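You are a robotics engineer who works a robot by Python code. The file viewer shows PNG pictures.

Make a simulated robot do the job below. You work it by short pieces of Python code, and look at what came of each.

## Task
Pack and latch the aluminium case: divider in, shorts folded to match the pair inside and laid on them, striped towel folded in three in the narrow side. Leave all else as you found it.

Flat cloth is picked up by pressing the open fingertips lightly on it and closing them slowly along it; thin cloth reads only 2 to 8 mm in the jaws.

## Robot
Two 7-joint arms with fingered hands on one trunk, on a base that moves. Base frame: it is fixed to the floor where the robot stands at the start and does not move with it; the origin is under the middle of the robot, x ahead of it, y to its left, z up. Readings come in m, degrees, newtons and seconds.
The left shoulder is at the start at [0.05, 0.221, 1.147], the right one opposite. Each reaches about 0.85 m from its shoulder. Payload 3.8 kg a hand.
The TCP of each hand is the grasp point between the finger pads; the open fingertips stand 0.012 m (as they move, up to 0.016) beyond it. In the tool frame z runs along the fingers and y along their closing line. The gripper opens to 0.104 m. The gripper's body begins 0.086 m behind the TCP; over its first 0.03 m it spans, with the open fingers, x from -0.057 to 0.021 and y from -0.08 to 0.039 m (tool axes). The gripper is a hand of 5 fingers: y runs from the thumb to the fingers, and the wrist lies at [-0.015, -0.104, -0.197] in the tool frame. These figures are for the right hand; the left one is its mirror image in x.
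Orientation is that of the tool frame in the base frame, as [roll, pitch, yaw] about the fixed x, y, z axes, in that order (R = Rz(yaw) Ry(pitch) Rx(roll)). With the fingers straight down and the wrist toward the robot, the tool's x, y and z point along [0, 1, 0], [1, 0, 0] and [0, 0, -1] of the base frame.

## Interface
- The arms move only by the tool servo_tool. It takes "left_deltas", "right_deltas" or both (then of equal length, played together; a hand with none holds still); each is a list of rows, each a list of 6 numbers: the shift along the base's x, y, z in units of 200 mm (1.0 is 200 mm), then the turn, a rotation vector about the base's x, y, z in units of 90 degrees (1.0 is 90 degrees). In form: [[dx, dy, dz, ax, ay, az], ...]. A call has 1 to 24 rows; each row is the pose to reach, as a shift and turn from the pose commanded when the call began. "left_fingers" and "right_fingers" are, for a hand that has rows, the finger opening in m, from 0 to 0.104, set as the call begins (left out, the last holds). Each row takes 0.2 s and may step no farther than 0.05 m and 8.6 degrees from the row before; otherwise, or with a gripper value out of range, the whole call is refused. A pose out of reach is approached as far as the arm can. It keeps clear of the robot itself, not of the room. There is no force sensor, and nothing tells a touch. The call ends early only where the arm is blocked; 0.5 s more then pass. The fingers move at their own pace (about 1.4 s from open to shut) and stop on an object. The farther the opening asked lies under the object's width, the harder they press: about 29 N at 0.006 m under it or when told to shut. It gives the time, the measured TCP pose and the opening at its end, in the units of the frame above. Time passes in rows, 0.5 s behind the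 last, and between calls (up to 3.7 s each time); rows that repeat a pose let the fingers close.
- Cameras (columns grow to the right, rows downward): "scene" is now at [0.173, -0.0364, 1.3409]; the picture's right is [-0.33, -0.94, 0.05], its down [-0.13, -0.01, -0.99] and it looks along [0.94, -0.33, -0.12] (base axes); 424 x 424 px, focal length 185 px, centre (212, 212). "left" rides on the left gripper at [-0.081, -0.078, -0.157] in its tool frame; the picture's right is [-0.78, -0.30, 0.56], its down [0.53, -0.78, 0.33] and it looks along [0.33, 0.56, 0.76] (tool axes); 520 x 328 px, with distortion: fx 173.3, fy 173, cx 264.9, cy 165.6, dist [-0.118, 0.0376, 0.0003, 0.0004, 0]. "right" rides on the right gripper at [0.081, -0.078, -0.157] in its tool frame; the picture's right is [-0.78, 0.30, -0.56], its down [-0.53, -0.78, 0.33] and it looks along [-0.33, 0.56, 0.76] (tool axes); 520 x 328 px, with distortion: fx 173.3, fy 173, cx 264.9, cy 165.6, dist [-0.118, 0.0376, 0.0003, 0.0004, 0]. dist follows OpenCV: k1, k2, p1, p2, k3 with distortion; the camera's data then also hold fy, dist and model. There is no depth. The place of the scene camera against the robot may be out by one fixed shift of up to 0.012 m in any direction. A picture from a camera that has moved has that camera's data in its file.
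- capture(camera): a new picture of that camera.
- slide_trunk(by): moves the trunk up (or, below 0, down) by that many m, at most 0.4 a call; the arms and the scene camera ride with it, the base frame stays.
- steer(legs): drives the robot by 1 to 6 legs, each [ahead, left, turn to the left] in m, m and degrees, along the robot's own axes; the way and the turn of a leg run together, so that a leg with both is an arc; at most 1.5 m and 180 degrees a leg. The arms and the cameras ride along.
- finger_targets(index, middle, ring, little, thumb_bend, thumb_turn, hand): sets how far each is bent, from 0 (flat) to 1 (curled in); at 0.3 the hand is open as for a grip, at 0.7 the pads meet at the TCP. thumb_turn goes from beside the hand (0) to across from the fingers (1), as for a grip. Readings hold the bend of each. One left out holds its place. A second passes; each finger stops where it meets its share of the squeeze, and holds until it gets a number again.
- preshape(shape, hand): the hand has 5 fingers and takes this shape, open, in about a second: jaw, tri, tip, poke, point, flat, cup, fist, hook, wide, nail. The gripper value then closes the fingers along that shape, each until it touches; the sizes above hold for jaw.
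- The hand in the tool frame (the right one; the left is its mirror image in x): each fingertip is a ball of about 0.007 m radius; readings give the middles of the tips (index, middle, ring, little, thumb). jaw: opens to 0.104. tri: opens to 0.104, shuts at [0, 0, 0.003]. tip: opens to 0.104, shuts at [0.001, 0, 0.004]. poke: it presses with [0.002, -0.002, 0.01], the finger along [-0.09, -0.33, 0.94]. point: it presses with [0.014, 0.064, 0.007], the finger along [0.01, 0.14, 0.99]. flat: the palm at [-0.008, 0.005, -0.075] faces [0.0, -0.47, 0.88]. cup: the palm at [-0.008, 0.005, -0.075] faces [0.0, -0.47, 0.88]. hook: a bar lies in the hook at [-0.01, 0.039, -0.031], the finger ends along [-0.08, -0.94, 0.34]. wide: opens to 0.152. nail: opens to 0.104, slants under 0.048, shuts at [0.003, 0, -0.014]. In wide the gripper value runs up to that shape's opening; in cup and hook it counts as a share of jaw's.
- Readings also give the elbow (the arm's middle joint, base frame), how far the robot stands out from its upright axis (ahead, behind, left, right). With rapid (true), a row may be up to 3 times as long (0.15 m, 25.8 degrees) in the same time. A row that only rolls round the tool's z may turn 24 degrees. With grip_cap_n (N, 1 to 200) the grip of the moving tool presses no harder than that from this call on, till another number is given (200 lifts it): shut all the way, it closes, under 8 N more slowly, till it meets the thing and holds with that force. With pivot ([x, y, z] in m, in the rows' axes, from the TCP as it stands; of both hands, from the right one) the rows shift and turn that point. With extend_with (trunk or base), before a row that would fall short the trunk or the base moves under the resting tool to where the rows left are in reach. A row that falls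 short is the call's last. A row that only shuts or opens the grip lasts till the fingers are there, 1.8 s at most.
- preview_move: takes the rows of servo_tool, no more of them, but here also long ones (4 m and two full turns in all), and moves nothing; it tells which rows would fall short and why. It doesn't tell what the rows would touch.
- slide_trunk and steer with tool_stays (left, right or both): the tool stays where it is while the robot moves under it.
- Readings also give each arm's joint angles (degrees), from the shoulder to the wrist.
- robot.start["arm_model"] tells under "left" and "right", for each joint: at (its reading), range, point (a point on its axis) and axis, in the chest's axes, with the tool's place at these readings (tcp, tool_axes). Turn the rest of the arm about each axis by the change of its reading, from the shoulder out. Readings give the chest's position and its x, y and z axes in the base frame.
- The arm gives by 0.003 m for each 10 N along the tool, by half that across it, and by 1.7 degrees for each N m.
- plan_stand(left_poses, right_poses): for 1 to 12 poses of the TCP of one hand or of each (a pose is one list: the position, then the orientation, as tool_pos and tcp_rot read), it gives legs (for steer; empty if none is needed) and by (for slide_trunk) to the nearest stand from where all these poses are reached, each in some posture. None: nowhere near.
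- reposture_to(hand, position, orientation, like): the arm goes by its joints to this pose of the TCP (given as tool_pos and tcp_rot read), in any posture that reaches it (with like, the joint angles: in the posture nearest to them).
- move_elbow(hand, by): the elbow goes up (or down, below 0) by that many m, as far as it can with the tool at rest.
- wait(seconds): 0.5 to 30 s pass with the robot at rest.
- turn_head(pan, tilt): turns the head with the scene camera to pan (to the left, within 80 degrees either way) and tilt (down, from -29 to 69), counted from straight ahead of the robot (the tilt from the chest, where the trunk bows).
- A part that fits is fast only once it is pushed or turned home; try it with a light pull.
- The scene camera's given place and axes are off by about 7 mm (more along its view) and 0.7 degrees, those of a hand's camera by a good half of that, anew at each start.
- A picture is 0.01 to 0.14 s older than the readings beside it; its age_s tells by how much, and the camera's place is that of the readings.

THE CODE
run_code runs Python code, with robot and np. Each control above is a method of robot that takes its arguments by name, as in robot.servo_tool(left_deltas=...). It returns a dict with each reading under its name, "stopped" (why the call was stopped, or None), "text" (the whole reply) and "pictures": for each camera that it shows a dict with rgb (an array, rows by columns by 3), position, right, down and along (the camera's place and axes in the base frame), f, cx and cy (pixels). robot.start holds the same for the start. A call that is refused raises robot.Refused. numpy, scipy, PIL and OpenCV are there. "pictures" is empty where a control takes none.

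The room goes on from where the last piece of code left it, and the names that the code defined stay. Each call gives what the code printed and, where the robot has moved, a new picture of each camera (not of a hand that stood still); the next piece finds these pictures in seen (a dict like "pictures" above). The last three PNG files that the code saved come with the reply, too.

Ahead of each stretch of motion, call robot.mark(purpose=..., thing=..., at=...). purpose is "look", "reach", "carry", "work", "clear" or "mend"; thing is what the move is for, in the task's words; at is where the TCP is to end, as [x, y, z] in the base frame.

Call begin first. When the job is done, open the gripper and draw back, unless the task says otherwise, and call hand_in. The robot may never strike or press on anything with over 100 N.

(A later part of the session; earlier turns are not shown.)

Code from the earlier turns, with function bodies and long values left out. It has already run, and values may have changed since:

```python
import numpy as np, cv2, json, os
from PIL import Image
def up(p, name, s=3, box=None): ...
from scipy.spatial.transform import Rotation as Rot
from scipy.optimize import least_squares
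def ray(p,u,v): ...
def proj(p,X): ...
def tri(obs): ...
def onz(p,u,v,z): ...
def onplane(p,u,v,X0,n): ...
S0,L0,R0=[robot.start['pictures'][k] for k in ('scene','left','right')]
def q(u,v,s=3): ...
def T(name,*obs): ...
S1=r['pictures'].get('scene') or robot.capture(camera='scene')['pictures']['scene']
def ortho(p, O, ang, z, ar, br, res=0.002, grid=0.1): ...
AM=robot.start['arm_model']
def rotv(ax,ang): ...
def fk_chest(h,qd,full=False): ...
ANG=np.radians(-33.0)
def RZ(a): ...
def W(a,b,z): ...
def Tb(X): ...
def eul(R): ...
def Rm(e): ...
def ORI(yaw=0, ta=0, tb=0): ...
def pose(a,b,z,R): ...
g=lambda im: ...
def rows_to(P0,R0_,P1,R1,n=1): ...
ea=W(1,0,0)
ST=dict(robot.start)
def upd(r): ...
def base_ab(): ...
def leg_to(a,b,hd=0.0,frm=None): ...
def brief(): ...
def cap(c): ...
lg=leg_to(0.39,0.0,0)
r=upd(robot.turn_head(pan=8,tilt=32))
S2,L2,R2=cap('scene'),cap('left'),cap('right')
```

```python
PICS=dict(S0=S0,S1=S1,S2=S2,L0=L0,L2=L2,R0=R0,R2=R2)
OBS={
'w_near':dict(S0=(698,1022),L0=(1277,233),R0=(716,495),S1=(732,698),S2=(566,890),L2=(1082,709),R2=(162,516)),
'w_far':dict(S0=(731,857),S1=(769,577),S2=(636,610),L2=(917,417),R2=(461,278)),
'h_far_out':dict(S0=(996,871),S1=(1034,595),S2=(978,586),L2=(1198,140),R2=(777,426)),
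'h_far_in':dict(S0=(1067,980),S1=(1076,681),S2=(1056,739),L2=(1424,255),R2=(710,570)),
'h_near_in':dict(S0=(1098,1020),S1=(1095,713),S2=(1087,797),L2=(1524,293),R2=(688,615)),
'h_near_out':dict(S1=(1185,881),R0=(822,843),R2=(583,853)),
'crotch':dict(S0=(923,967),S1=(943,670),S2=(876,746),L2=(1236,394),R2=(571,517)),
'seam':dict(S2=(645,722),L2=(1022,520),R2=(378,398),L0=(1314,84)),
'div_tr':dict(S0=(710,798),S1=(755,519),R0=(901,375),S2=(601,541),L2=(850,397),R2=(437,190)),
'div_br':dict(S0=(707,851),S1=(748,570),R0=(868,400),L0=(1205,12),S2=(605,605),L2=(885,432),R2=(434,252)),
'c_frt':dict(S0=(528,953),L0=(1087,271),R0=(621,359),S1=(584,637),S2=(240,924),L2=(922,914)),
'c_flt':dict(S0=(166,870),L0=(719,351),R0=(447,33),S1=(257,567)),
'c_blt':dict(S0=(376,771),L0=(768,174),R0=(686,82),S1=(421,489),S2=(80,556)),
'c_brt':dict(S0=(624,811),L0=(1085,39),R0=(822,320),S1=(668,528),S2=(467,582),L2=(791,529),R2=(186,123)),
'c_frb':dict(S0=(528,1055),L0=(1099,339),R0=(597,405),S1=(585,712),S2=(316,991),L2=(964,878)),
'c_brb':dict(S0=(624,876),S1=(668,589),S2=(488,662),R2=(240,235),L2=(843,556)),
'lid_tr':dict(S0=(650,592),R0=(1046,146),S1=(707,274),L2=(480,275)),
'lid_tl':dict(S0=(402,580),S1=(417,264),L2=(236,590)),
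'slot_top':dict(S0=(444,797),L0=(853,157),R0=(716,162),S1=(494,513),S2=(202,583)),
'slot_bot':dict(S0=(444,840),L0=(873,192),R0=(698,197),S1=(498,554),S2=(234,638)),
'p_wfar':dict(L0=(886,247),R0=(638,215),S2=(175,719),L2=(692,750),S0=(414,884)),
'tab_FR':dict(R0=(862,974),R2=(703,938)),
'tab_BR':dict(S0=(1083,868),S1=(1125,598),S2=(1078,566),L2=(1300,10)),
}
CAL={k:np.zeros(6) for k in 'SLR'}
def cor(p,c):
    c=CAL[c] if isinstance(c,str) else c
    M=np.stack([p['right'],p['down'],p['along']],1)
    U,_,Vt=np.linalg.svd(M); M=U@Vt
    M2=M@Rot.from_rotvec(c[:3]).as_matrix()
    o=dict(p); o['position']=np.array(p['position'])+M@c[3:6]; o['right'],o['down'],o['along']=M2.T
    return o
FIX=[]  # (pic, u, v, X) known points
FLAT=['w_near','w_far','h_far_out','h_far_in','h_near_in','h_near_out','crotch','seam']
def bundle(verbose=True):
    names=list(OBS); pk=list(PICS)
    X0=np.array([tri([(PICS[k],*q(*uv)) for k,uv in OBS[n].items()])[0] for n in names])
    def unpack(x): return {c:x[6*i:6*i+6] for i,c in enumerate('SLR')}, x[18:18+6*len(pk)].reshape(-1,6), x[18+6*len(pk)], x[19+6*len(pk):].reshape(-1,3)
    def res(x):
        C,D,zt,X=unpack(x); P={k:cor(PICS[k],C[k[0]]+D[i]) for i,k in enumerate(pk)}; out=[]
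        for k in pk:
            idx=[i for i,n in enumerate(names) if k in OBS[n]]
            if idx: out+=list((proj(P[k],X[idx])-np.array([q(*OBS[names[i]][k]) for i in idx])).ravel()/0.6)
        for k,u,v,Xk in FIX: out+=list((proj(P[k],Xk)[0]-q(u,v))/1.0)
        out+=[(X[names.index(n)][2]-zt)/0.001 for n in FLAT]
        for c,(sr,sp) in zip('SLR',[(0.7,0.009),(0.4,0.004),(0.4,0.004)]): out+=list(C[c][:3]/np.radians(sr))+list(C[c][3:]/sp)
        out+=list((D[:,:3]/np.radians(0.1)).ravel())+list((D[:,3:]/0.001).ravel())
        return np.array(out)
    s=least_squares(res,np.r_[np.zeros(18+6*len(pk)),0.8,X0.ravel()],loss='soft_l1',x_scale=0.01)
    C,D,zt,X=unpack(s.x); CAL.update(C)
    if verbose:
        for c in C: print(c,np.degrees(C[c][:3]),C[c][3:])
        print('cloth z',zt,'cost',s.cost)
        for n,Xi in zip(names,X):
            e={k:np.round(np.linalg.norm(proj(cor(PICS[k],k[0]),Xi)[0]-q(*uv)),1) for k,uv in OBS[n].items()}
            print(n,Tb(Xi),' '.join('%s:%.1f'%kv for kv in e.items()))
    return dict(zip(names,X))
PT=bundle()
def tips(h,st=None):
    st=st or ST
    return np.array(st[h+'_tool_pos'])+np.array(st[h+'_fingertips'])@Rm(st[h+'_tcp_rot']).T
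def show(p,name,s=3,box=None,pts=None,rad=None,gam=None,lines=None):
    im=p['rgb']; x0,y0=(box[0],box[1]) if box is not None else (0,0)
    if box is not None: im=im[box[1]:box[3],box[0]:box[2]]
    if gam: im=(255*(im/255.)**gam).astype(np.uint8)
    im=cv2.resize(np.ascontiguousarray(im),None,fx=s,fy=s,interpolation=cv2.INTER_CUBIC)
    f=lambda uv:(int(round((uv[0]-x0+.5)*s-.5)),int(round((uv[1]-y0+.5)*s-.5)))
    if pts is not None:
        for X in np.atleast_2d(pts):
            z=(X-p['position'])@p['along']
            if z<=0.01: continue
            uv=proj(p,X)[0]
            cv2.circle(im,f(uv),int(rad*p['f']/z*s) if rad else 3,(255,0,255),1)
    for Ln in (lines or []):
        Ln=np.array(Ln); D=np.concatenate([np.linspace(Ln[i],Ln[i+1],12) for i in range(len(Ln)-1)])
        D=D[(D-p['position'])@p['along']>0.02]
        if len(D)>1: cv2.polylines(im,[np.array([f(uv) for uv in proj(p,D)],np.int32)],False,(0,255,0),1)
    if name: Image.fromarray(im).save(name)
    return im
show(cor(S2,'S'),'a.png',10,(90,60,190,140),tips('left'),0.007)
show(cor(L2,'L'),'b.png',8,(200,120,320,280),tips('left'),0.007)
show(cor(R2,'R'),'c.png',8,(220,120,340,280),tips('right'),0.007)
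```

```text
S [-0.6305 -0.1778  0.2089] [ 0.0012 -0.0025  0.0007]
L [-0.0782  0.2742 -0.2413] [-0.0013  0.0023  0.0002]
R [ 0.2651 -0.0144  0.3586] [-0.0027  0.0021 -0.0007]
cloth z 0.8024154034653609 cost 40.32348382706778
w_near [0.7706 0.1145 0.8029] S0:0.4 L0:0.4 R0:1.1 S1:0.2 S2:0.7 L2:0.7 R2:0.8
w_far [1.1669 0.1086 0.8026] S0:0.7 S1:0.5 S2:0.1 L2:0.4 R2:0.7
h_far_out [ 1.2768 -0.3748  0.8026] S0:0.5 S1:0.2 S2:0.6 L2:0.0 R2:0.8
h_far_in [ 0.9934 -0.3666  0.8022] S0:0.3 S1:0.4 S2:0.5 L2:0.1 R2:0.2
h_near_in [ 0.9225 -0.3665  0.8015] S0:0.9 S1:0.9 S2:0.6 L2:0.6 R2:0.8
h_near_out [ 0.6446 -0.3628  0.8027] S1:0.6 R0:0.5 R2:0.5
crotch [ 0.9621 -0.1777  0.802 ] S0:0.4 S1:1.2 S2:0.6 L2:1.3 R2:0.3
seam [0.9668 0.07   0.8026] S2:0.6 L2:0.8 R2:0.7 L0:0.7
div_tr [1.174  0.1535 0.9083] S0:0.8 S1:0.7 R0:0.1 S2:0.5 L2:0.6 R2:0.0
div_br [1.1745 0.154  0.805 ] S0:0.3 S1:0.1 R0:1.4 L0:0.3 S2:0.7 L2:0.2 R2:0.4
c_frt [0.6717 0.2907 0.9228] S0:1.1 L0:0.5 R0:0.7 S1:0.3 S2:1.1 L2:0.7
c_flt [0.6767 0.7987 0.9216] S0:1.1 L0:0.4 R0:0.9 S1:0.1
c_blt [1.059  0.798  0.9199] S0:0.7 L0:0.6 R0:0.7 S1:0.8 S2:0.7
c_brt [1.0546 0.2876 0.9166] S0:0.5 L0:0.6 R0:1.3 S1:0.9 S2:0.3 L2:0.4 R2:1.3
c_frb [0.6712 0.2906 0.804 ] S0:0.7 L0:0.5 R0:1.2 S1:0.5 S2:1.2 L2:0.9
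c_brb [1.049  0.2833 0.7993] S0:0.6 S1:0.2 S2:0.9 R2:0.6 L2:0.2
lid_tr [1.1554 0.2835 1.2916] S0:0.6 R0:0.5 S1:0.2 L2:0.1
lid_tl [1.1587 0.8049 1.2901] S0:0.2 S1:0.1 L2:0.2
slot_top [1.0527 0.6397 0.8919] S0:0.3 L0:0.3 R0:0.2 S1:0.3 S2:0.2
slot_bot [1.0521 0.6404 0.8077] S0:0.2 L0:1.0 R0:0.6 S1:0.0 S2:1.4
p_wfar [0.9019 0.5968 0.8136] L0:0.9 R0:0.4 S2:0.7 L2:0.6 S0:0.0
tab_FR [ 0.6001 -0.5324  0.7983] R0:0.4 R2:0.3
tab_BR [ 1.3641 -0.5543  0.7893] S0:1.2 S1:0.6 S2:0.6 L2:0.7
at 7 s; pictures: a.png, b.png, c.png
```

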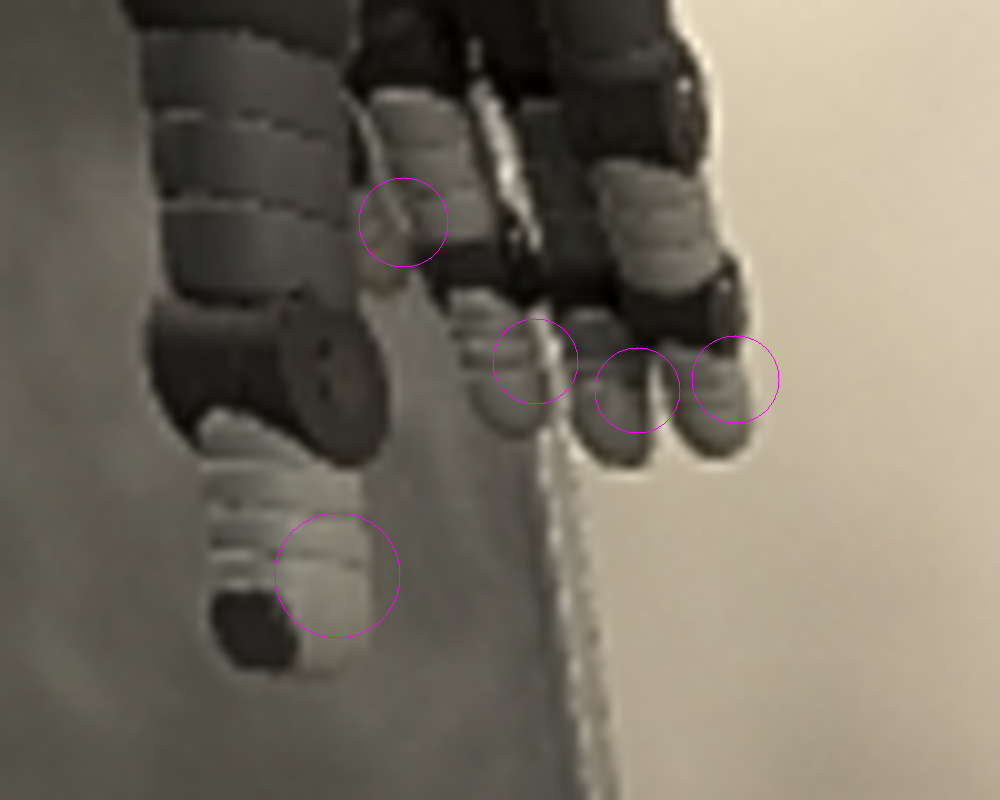

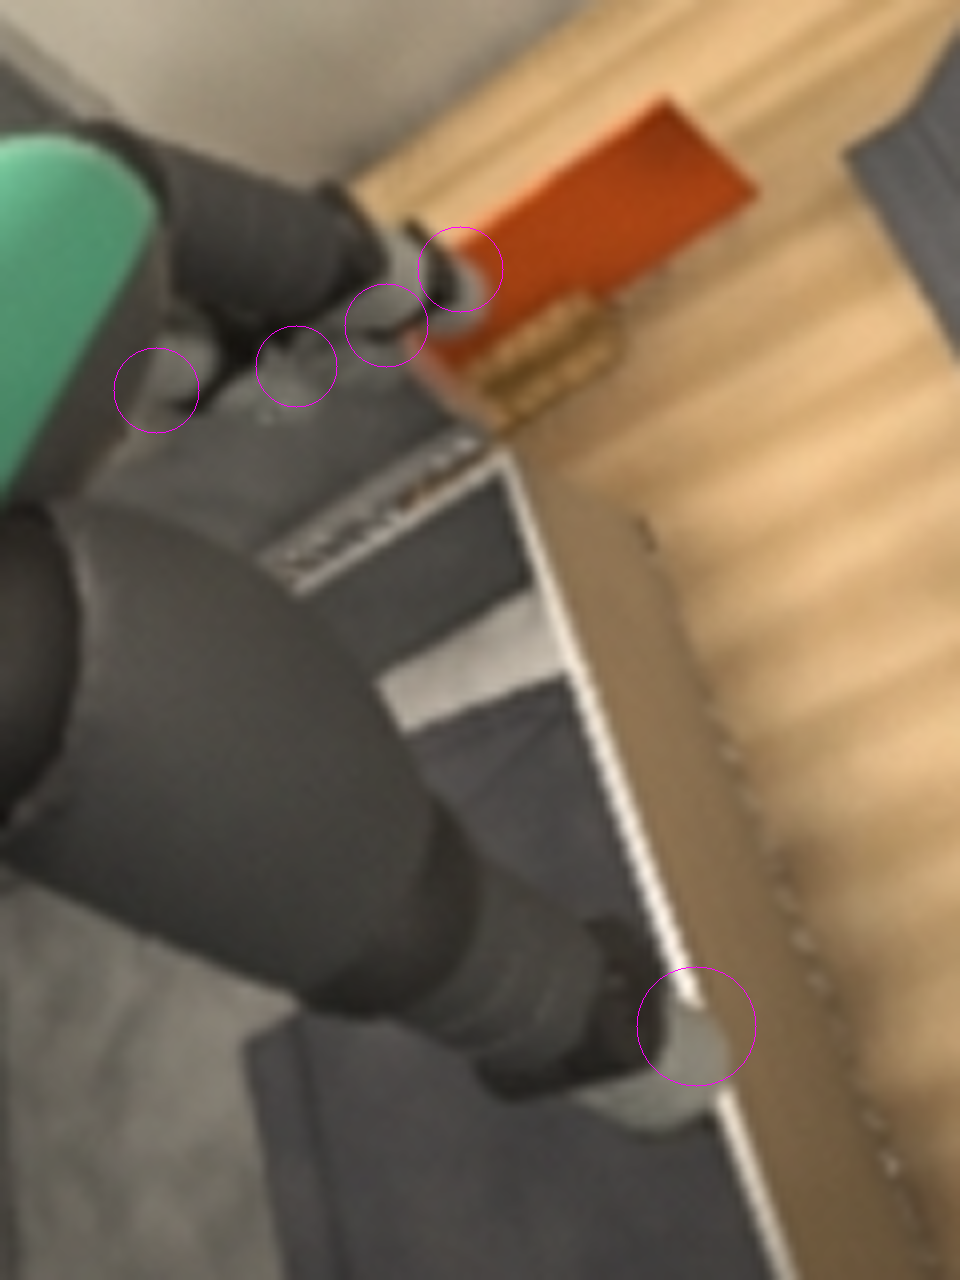

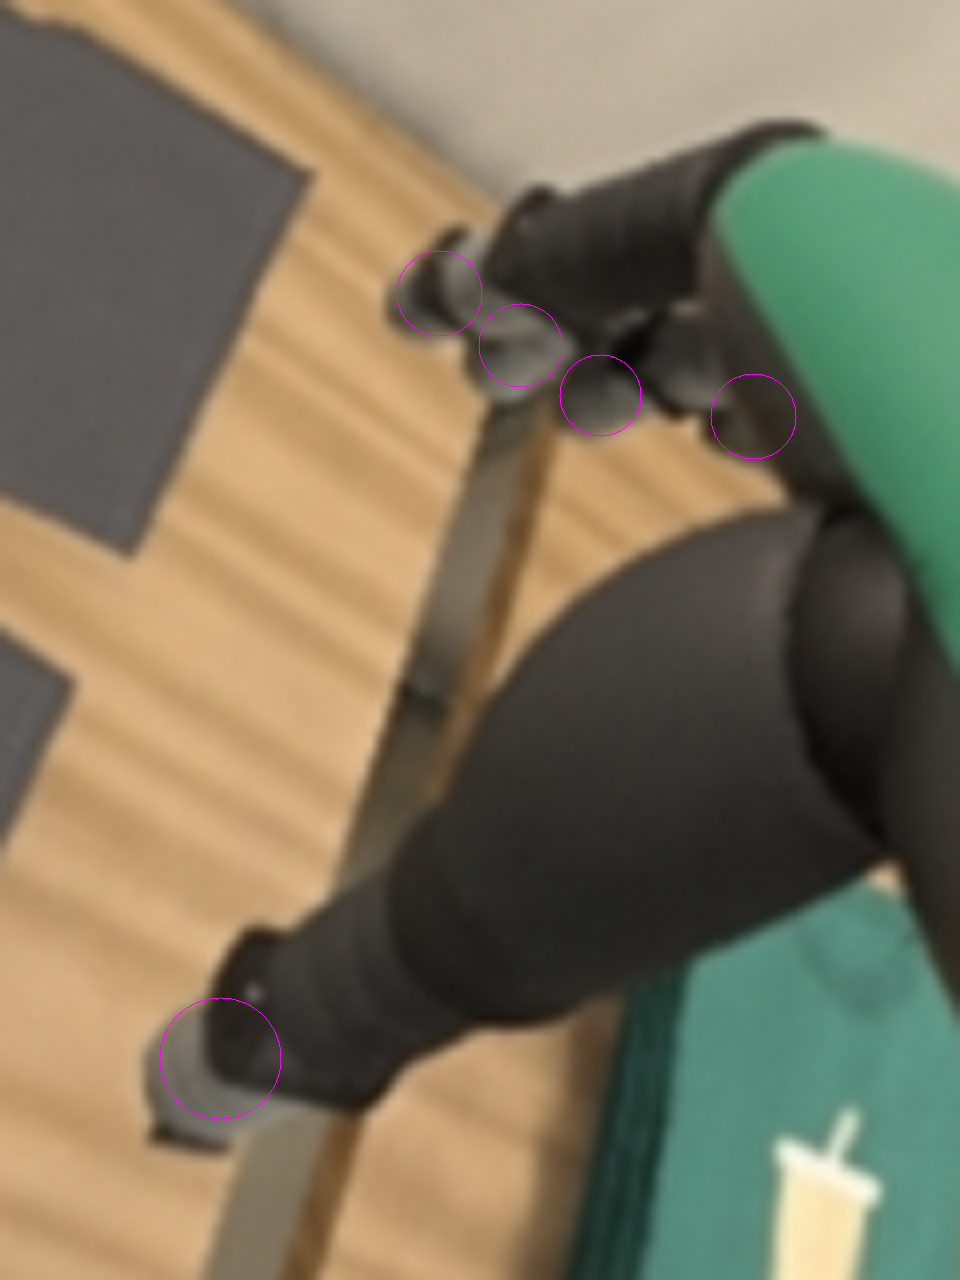

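```python
tl2=tips('left'); tr2=tips('right'); tl0=tips('left',robot.start); tr0=tips('right',robot.start)
c3=lambda o,s,u,v:((o[0]+(u+.5)/s)*3-.5,(o[1]+(v+.5)/s)*3-.5)
FIX[:]=[('S2',*c3((90,60),10,715,420),tl2[0]),('S2',*c3((90,60),10,617,428),tl2[1]),('S2',*c3((90,60),10,510,398),tl2[2]),
 ('L2',*c3((200,120),8,445,290),tl2[0]),('R2',*c3((220,120),8,428,297),tr2[0]),('R2',*c3((220,120),8,510,362),tr2[1]),('R2',*c3((220,120),8,592,397),tr2[2]),
 ('S0',799,684,tr0[0]),('S0',821,684,tr0[1]),('S0',843,677,tr0[2]),('S1',888,328,tr0[0]),('S1',913,331,tr0[1]),('S1',944,322,tr0[2]),('S1',97,424,tl0[0]),('S1',57,426,tl0[1])]
PT=bundle()
for k,u,v,X in FIX: print(k,np.round(proj(cor(PICS[k],k[0]),X)[0]-q(u,v),1),end='; ')
from scipy.interpolate import PchipInterpolator, CubicHermiteSpline
CMD={}
def sync(h=None):
    for k in ([h] if h else ['left','right']): CMD[k]=(np.array(ST[k+'_tool_pos'],float),Rm(ST[k+'_tcp_rot']))
sync()
def keypath(h,keys,start=None):
    # keys: (row, [a,b,z], R or None); smooth, no overshoot, eased ends
    P0,R0_=start or CMD[h]; t=[0];P=[P0];V=[np.zeros(3)];Rl=R0_
    for n,p,R in keys:
        Rl=Rl if R is None else R
        t.append(n);P.append(W(*p));V.append(Rot.from_matrix(Rl@R0_.T).as_rotvec())
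    Y=np.c_[Tb(np.array(P)),np.array(V)]; t=np.array(t,float)
    d=PchipInterpolator(t,Y).derivative()(t) if len(t)>2 else np.repeat((Y[1:]-Y[:1])/t[1],2,0)
    d[0]=0.5*(Y[1]-Y[0])/(t[1]-t[0]); d[-1]=0.3*(Y[-1]-Y[-2])/(t[-1]-t[-2])
    Ys=CubicHermiteSpline(t,Y,d)(np.arange(1,int(t[-1])+1))
    return [(W(*y[:3]),Rot.from_rotvec(y[3:]).as_matrix()@R0_) for y in Ys]
def mkrows(h,poses):
    P0,R0_=CMD[h]
    return [[float(x) for x in np.r_[(P-P0)/0.2,Rot.from_matrix(R@R0_.T).as_rotvec()/(np.pi/2)]] for P,R in poses]
def steps(h,poses,start=None):
    L=[start or CMD[h]]+list(poses)
    return round(max(np.linalg.norm(a[0]-b[0]) for a,b in zip(L,L[1:])),4), round(max(np.degrees(Rot.from_matrix(a[1]@b[1].T).magnitude()) for a,b in zip(L,L[1:])),2)
def prev(left=None,right=None):
    kw={}
    if left: kw['left_deltas']=mkrows('left',left); print('left steps',steps('left',left))
    if right: kw['right_deltas']=mkrows('right',right); print('right steps',steps('right',right))
    r=robot.preview_move(**kw); print('\n'.join(l for l in r['text'].split('\n') if 'fingertips at' not in l)); return r
def go(left=None,right=None,lf=None,rf=None,**kw):
    if left and right:
        n=max(len(left),len(right)); left=left+[left[-1]]*(n-len(left)); right=right+[right[-1]]*(n-len(right))
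    if left: kw['left_deltas']=mkrows('left',left)
    if right: kw['right_deltas']=mkrows('right',right)
    if lf is not None: kw['left_fingers']=lf
    if rf is not None: kw['right_fingers']=rf
    r=upd(robot.servo_tool(**kw))
    if r['stopped']: print('STOPPED',r['stopped']); sync()
    else:
        if left: CMD['left']=left[-1]
        if right: CMD['right']=right[-1]
    for h,pp in(('left',left),('right',right)):
        if pp: print(h,'err mm',np.round(1000*Tb(np.array(ST[h+'_tool_pos'])-pp[-1][0]),1),'deg',np.round(np.degrees(Tb(Rot.from_matrix(Rm(ST[h+'_tcp_rot'])@pp[-1][1].T).as_rotvec())),1),'open',ST[h+'_opening'])
    return r
def mark(purpose,thing,abz): robot.mark(purpose=purpose,thing=thing,at=[float(x) for x in W(*abz)])
def chest(): return np.array(ST['chest position']),np.array(ST['chest axes']).T
def ik(h,P,R,q0=None,ch=None,w=0.02):
    cp,cR=ch or chest(); Pc=cR.T@(P-cp); Rc=cR.T@R; rg=np.array(AM[h]['range']); q0=np.array(q0 if q0 is not None else ST[h+'_joint angles'],float)
    q0=np.clip(q0,rg[:,0]+.01,rg[:,1]-.01)
    def f(x):
        p,r=fk_chest(h,x); return np.r_[(p-Pc)*1000,Rot.from_matrix(r@Rc.T).as_rotvec()*200,w*(x-q0)]
    s=least_squares(f,q0,bounds=(rg[:,0],rg[:,1]),max_nfev=60)
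    pts=fk_chest(h,s.x,True)[2]@cR.T+cp
    return s.x,np.linalg.norm(s.fun[:6]),Tb(pts)
print(); brief(); print(ST['chest axes'])
```

```text
S [-0.515  -0.1715  0.3067] [ 0.0036 -0.0033 -0.0002]
L [ 0.0464  0.1324 -0.1713] [ 0.0001  0.0003 -0.0019]
R [0.2225 0.1527 0.4545] [-0.002   0.0011 -0.0018]
cloth z 0.8041679250927954 cost 46.96738809690531
w_near [0.7726 0.113  0.8046] S0:0.2 L0:0.4 R0:1.0 S1:0.3 S2:0.9 L2:0.9 R2:1.1
w_far [1.1696 0.1065 0.8044] S0:0.6 S1:0.4 S2:0.2 L2:0.4 R2:0.8
h_far_out [ 1.2785 -0.3776  0.8044] S0:0.4 S1:0.2 S2:0.7 L2:0.1 R2:0.9
h_far_in [ 0.9945 -0.3686  0.8039] S0:0.5 S1:0.3 S2:0.7 L2:0.2 R2:0.2
h_near_in [ 0.9235 -0.3683  0.8032] S0:0.9 S1:1.0 S2:0.8 L2:0.7 R2:0.9
h_near_out [ 0.6452 -0.364   0.8044] S1:0.5 R0:0.4 R2:0.5
crotch [ 0.9636 -0.1796  0.8038] S0:0.6 S1:1.3 S2:0.7 L2:1.2 R2:0.5
seam [0.969  0.0682 0.8044] S2:0.7 L2:0.9 R2:0.8 L0:0.6
div_tr [1.1755 0.1511 0.9113] S0:0.7 S1:0.6 R0:0.2 S2:0.7 L2:0.6 R2:0.1
div_br [1.1771 0.152  0.8071] S0:0.2 S1:0.1 R0:1.4 L0:0.2 S2:0.8 L2:0.3 R2:0.5
c_frt [0.6735 0.2891 0.9249] S0:0.9 L0:0.4 R0:0.4 S1:0.3 S2:1.5 L2:0.8
c_flt [0.6806 0.7998 0.9231] S0:1.3 L0:0.5 R0:1.0 S1:0.0
c_blt [1.0615 0.7959 0.9237] S0:0.4 L0:0.6 R0:0.7 S1:0.8 S2:0.9
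c_brt [1.0568 0.2855 0.919 ] S0:0.5 L0:0.6 R0:1.3 S1:0.9 S2:0.5 L2:0.5 R2:1.3
c_frb [0.6733 0.2894 0.8055] S0:0.5 L0:0.4 R0:1.2 S1:0.5 S2:1.5 L2:1.0
c_brb [1.0517 0.2814 0.8013] S0:0.5 S1:0.2 S2:1.1 R2:0.7 L2:0.3
lid_tr [1.1577 0.2811 1.2946] S0:0.6 R0:0.6 S1:0.3 L2:0.3
lid_tl [1.1611 0.8032 1.2943] S0:0.2 S1:0.1 L2:0.2
slot_top [1.0555 0.6382 0.8951] S0:0.2 L0:0.3 R0:0.2 S1:0.3 S2:0.5
slot_bot [1.055  0.6391 0.8106] S0:0.1 L0:1.1 R0:0.7 S1:0.1 S2:1.6
p_wfar [0.9048 0.5956 0.8163] L0:0.9 R0:0.4 S2:0.8 L2:0.6 S0:0.2
tab_FR [ 0.6004 -0.5337  0.7993] R0:0.4 R2:0.4
tab_BR [ 1.3646 -0.5566  0.7916] S0:1.0 S1:0.7 S2:0.6 L2:0.8
S2 [ 0.5 -2.7]; S2 [ 0.6 -2.3]; S2 [ 1.1 -2.2]; L2 [ 1.3 -0.6]; R2 [0.2 0.1]; R2 [ 0.1 -1.5]; R2 [-0.1  0.3]; S0 [-0.6  0.8]; S0 [-0.6  0.6]; S0 [-0.6  1.4]; S1 [ 0.2 -0.1]; S1 [ 0.5 -0.7]; S1 [-0.5  0.6]; S1 [-0.2 -0. ]; S1 [-0.6  0.7]; 
t 6.7 stopped None base [ 0.39  -0.003 -0.4  ] chest [0.4024 0.0006 1.1528] trunk [-0.225, 0.231]
left [0.8277 0.1433 1.2303] y [ 1.    -0.002  0.   ] z [-0.    -0.002 -1.   ] open 0.1037 q [110.4, 42.9, -51.8, 110.7, 79.5, -115.2, 59.5] elb [0.67 0.4  1.22]
right [ 0.7926 -0.2559  1.2764] y [ 1.    -0.003  0.   ] z [ 0. -0. -1.] open 0.1033 q [119.4, 59.9, -52.4, 108.0, -90.3, 115.2, -134.5] elb [ 0.59 -0.46  1.22]
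[[0.8288, -0.5415, -0.141], [0.547, 0.8372, 0.0], [0.118, -0.0772, 0.99]]
at 7 s; pictures: none, as the robot has not moved
```

```python
S2c,L2c,R2c=cor(S2,'S'),cor(L2,'L'),cor(R2,'R')
print('holder top',Tb(onplane(S2c,*q(528,587),W(1.174,0,0),ea)),Tb(onplane(R2c,*q(350,183),W(1.174,0,0),ea)),Tb(onplane(L2c,*q(820,470),W(1.174,0,0),ea)),'front',Tb(onz(S2c,*q(531,617),0.80)),Tb(onz(R2c,*q(335,216),0.80)))
for nm,p,uvs in (('S',S2c,[(472,532),(601,541)]),('R',R2c,[(195,12),(437,190)]),('L',L2c,[(772,450),(850,397)])):
    print(nm,[Tb(onz(p,*q(*uv),0.911)) for uv in uvs])
mark("reach","divider",(0.83,0.143,1.13))
upd(robot.slide_trunk(by=-0.10)); sync(); brief(); print(ST['chest axes'],ST['stands out'])
```

```text
holder top [1.174  0.2604 0.829 ] [1.174  0.2586 0.8313] [1.174  0.2558 0.8227] front [1.1432 0.2517 0.8   ] [1.1429 0.2565 0.8   ]
S [array([1.1785, 0.326 , 0.911 ]), array([1.1711, 0.1495, 0.911 ])]
R [array([1.1782, 0.3738, 0.911 ]), array([1.1754, 0.1513, 0.911 ])]
L [array([1.1789, 0.275 , 0.911 ]), array([1.1733, 0.1524, 0.911 ])]
t 8.5 stopped None base [ 0.39  -0.003 -0.4  ] chest [0.443  0.0001 1.0418] trunk [-0.125, 0.331]
left [0.828  0.144  1.1314] y [ 1.    -0.     0.003] z [ 0.003  0.    -1.   ] open 0.1037 q [127.1, 46.2, -55.2, 114.4, 88.5, -115.1, 64.4] elb [0.68 0.41 1.12]
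right [ 0.794  -0.2568  1.177 ] y [ 1.    -0.002  0.002] z [ 0.002 -0.    -1.   ] open 0.1033 q [139.9, 63.4, -60.2, 110.2, -81.9, 115.3, -131.8] elb [ 0.6  -0.47  1.13]
[[0.8027, -0.5244, -0.2838], [0.547, 0.8372, 0.0001], [0.2376, -0.1554, 0.9589]] [0.512, 0.35, 0.491, 0.546]
at 8 s; pictures: scene, right, left
```

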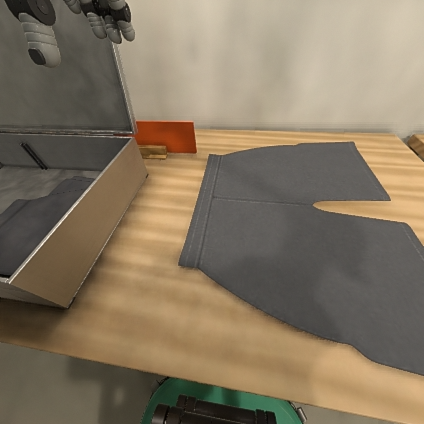

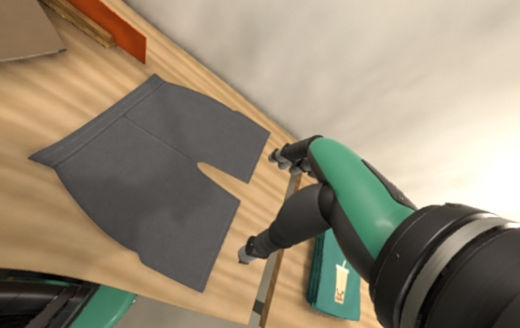

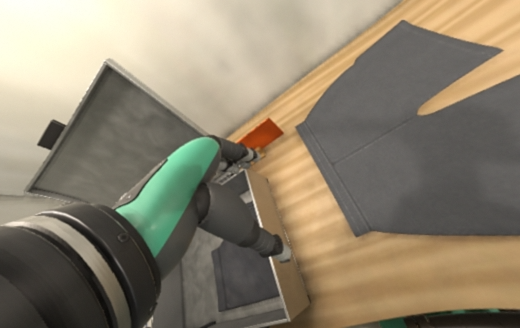

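```python
S3,L3,R3=seen['scene'],seen['left'],seen['right']
ANG=np.radians(-33.7); ea=W(1,0,0); eb=W(0,1,0)
for n,X in PT.items(): print(n,Tb(X),end='; ')
print(); brief()
Rg=ORI(0,30)
G=np.array([1.175,0.268,0.876]); zt=Tb(Rg[:,2])
pre=G-0.075*zt
pl=keypath('left',[(5,(1.03,0.18,1.05),ORI(0,18)),(9,(1.155,0.215,0.975),ORI(0,29)),(12,pre,Rg)])
prev(left=pl+[(W(*G),Rg)])
qq=None
for P,R in pl[::2]+[(W(*G),Rg)]:
    qq,e,pts=ik('left',P,R,qq); print(np.round(qq),round(e,2),'elb',pts[3],'wrist',pts[5])
show(cor(S3,'S'),'a.png',8,(110,90,230,180),[PT['div_tr'],PT['div_br'],PT['c_brt'],PT['w_far']])
show(cor(R3,'R'),'b.png',8,(30,0,170,90),[PT['div_tr'],PT['div_br'],PT['c_brt'],PT['w_far']])
```

```text
w_near [0.7712 0.1225 0.8046]; w_far [1.1682 0.1208 0.8044]; h_far_out [ 1.283  -0.3619  0.8044]; h_far_in [ 0.9989 -0.3564  0.8039]; h_near_in [ 0.9279 -0.357   0.8032]; h_near_out [ 0.6496 -0.3561  0.8044]; crotch [ 0.9657 -0.1679  0.8038]; seam [0.9681 0.0801 0.8044]; div_tr [1.1735 0.1654 0.9113]; div_br [1.1751 0.1663 0.8071]; c_frt [0.6699 0.2973 0.9249]; c_flt [0.6708 0.808  0.9231]; c_blt [1.0517 0.8088 0.9237]; c_brt [1.0533 0.2984 0.919 ]; c_frb [0.6698 0.2976 0.8055]; c_brb [1.0482 0.2942 0.8013]; lid_tr [1.1542 0.2952 1.2946]; lid_tl [1.1512 0.8174 1.2943]; slot_top [1.0477 0.6511 0.8951]; slot_bot [1.0471 0.652  0.8106]; p_wfar [0.8974 0.6066 0.8163]; tab_FR [ 0.6068 -0.5264  0.7993]; tab_BR [ 1.3713 -0.5399  0.7916]; 
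t 8.5 stopped None base [0.39  0.002 0.3  ] chest [0.443  0.0055 1.0418] trunk [-0.125, 0.331]
left [0.8262 0.1541 1.1314] y [1.    0.012 0.003] z [ 0.003  0.    -1.   ] open 0.1037 q [127.1, 46.2, -55.2, 114.4, 88.5, -115.1, 64.4] elb [0.68 0.42 1.12]
right [ 0.797  -0.2471  1.177 ] y [1.    0.01  0.002] z [ 0.002  0.    -1.   ] open 0.1033 q [139.9, 63.4, -60.2, 110.2, -81.9, 115.3, -131.8] elb [ 0.61 -0.46  1.13]
left steps (np.float64(0.075), np.float64(4.16))
every row is in reach
[ 126.   45.  -59.  111.   84. -114.   60.] 0.0 elb [0.6835 0.4177 1.1203] wrist [0.7497 0.1626 1.318 ]
[ 124.   40.  -68.   99.   71. -107.   48.] 0.0 elb [0.7047 0.3952 1.1142] wrist [0.838  0.1465 1.284 ]
[122.  32. -76.  83.  62. -99.  37.] 0.0 elb [0.7284 0.3608 1.1086] wrist [0.9255 0.1333 1.2423]
[120.  23. -82.  65.  55. -90.  28.] 0.01 elb [0.7494 0.3185 1.0991] wrist [1.0003 0.1285 1.1962]
[117.  15. -86.  47.  52. -81.  21.] 0.01 elb [0.763  0.2774 1.0857] wrist [1.0505 0.1325 1.1549]
[115.  13. -87.  41.  51. -77.  19.] 0.0 elb [0.7667 0.2668 1.0735] wrist [1.0668 0.1421 1.1268]
[108.  20. -89.  46.  49. -70.  22.] 0.0 elb [0.7632 0.2999 1.0404] wrist [1.0705 0.1823 1.0544]
at 8 s; pictures: scene, a.png, b.png
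```

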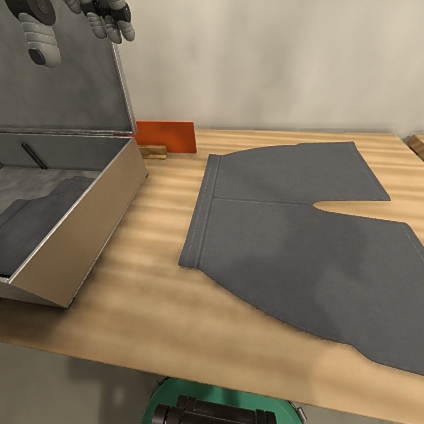

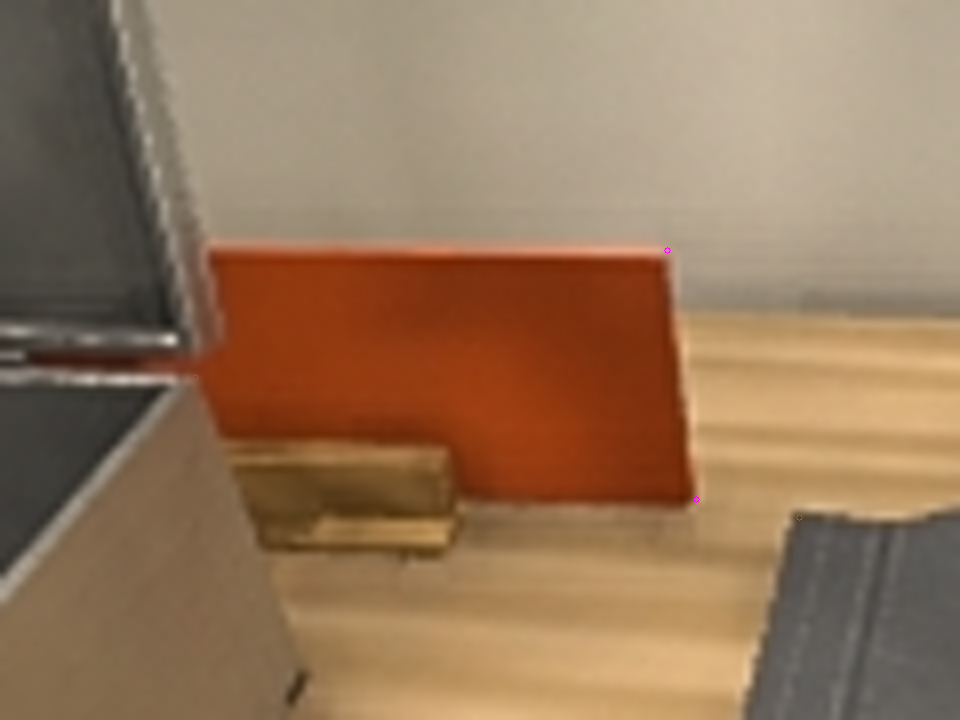

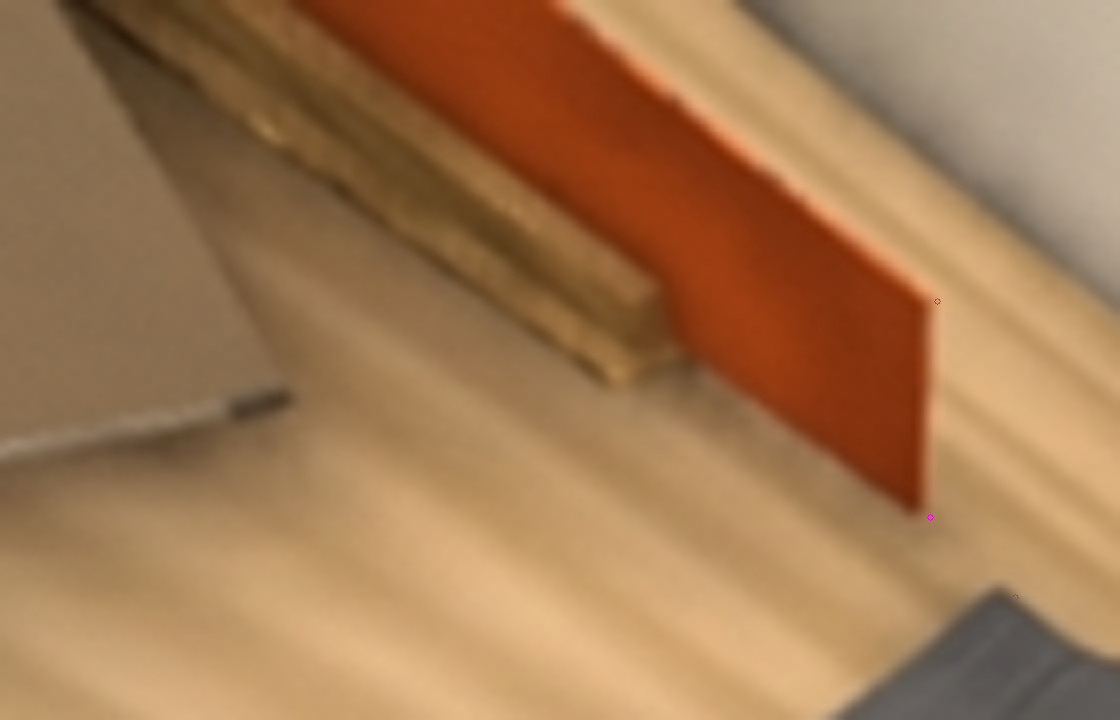

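```python
print(steps('left',pl))
mark("reach","divider",pre)
r=go(left=pl,lf=0.05); brief()
S4,L4,R4=cap('scene'),cap('left'),cap('right')
dv=[[W(1.175,0.166,0.807),W(1.175,0.166,0.911),W(1.175,0.535,0.911),W(1.175,0.535,0.807),W(1.175,0.166,0.807)]]
show(cor(S4,'S'),'a.png',6,(70,20,250,190),tips('left'),0.007,lines=dv)
show(cor(L4,'L'),'b.png',3,None,tips('left'),0.007,lines=dv)
```

```text
(np.float64(0.0509), np.float64(4.16))
Traceback (most recent call last):
  File "code15", line 4, in <module>
    r=go(left=pl,lf=0.05); brief()
  File "code12", line 43, in go
    r=upd(robot.servo_tool(**kw))
          ~~~~~~~~~~~~~~~~^^^^^^
Refused: row 3 steps farther than a row can; nothing moved
at 8 s; pictures: scene
```

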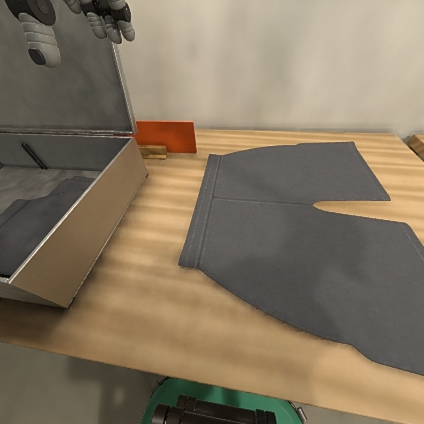

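```python
pl=keypath('left',[(6,(1.03,0.18,1.05),ORI(0,18)),(10,(1.155,0.215,0.975),ORI(0,29)),(13,pre,Rg)])
print(steps('left',pl))
mark("reach","divider",pre)
r=go(left=pl,lf=0.05); brief()
S4,L4,R4=cap('scene'),cap('left'),cap('right')
dv=[[W(1.175,0.166,0.807),W(1.175,0.166,0.911),W(1.175,0.535,0.911),W(1.175,0.535,0.807),W(1.175,0.166,0.807)]]
show(cor(S4,'S'),'a.png',6,(70,20,250,190),tips('left'),0.007,lines=dv)
show(cor(L4,'L'),'b.png',3,None,tips('left'),0.007,lines=dv)
```

```text
(np.float64(0.0439), np.float64(3.48))
left err mm [-1.5  1.4 -1. ] deg [0.1 0.4 0.1] open 0.0499
t 11.8 stopped None base [0.39  0.002 0.3  ] chest [0.4426 0.0057 1.0423] trunk [-0.125, 0.331]
left [1.1735 0.2319 0.94  ] y [ 1.     0.001 -0.008] z [-0.007  0.502 -0.865] open 0.0499 q [115.0, 12.7, -90.4, 39.7, 53.9, -74.8, 19.2] elb [0.77 0.26 1.07]
right [ 0.7968 -0.2452  1.1748] y [1.   0.01 0.  ] z [ 0.  0. -1.] open 0.1033 q [139.6, 63.6, -60.3, 110.5, -81.9, 115.1, -131.8] elb [ 0.61 -0.46  1.13]
at 12 s; pictures: scene, left, a.png, b.png
```

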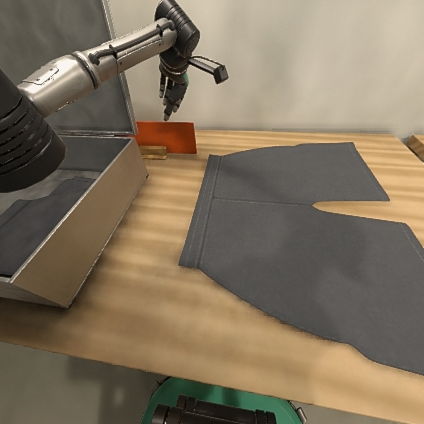

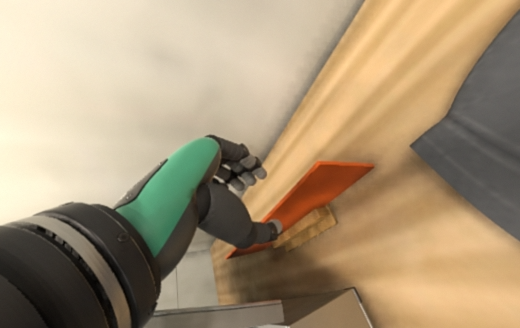

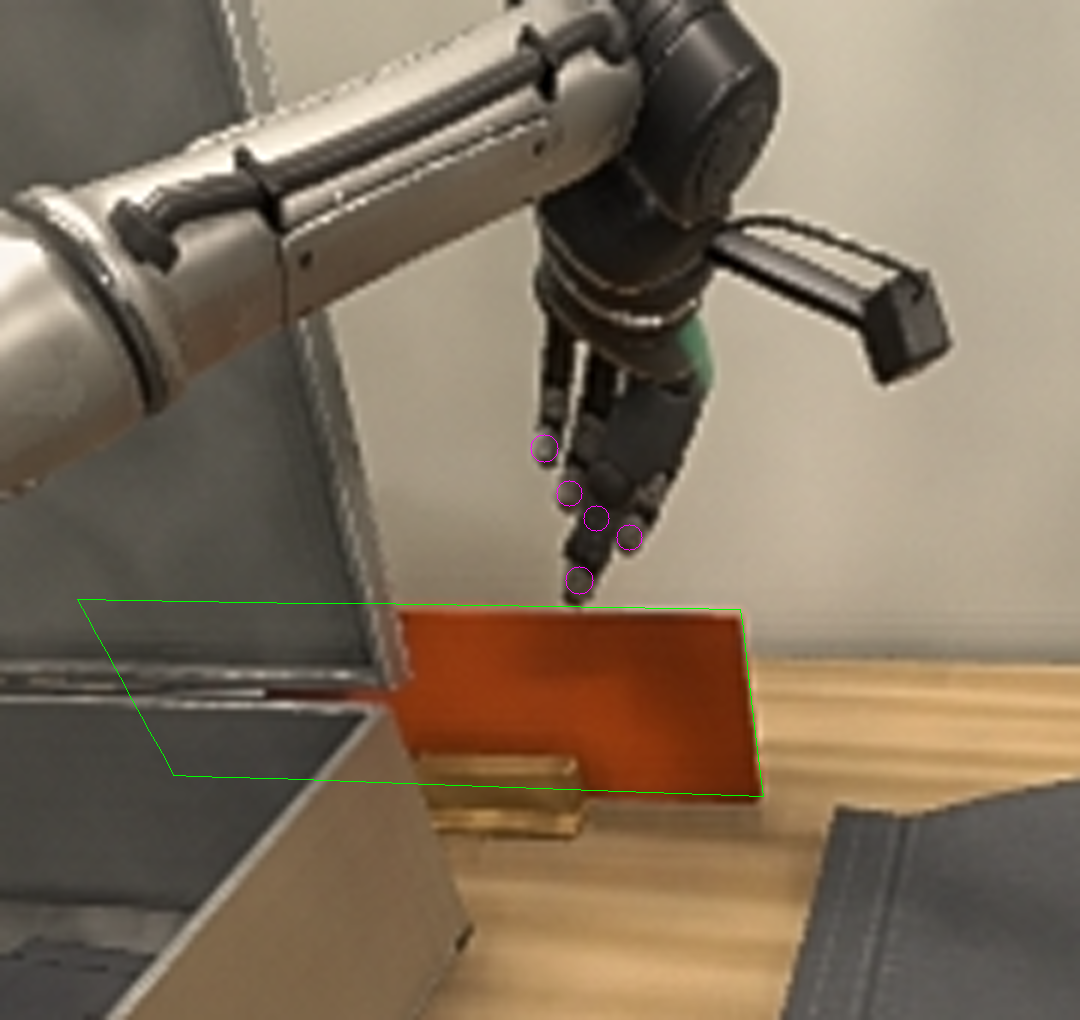

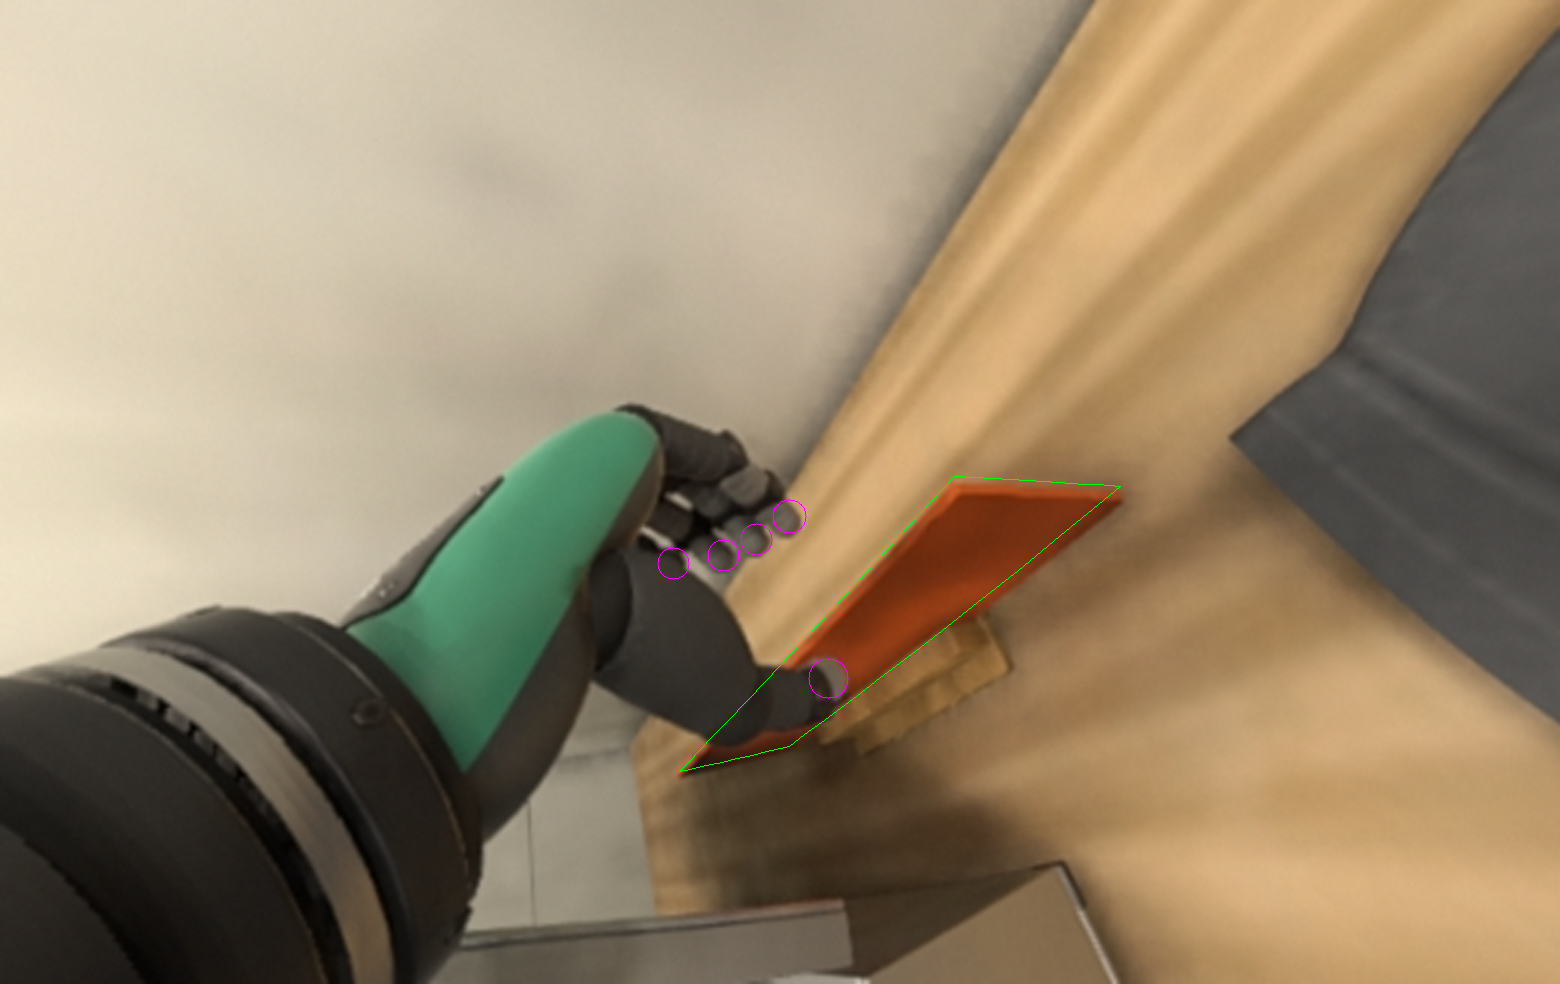

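```python
G=np.array([1.173,0.274,0.876])
mark("reach","divider",G)
r=go(left=keypath('left',[(4,G,Rg)]))
r=go(left=[CMD['left']],lf=0.0); brief(); print(ST['left_bend'],ST['left_fingertips'])
S5,L5=cap('scene'),cap('left')
show(cor(S5,'S'),'a.png',6,(70,20,250,190),tips('left'),0.007,lines=dv)
show(cor(L5,'L'),'b.png',3,None,tips('left'),0.007,lines=dv)
```

```text
left err mm [-1.   1.  -1.9] deg [ 0.1  0.4 -0. ] open 0.0499
left err mm [-2.5  0.8  0.3] deg [ 0.1  0.4 -0. ] open 0.0
t 16.0 stopped None base [0.39  0.002 0.3  ] chest [0.4432 0.0059 1.0439] trunk [-0.125, 0.331]
left [1.1705 0.2748 0.8763] y [ 1.    -0.001 -0.008] z [-0.006  0.502 -0.865] open 0.0 q [110.4, 21.2, -94.1, 48.2, 52.7, -69.4, 23.7] elb [0.76 0.31 1.05]
right [ 0.797  -0.2452  1.1746] y [1.   0.01 0.  ] z [ 0.  0. -1.] open 0.1033 q [139.5, 63.7, -60.3, 110.6, -81.9, 115.1, -131.8] elb [ 0.61 -0.46  1.13]
[0.7, 0.7, 0.71, 0.71, 0.7, 1.0] [[-0.0052, 0.0076, 0.0042], [0.0115, 0.0048, 0.0042], [0.0272, 0.003, -0.0003], [0.0429, 0.0028, -0.0119], [-0.0007, -0.0068, 0.0029]]
at 16 s; pictures: scene, left, a.png, b.png
```

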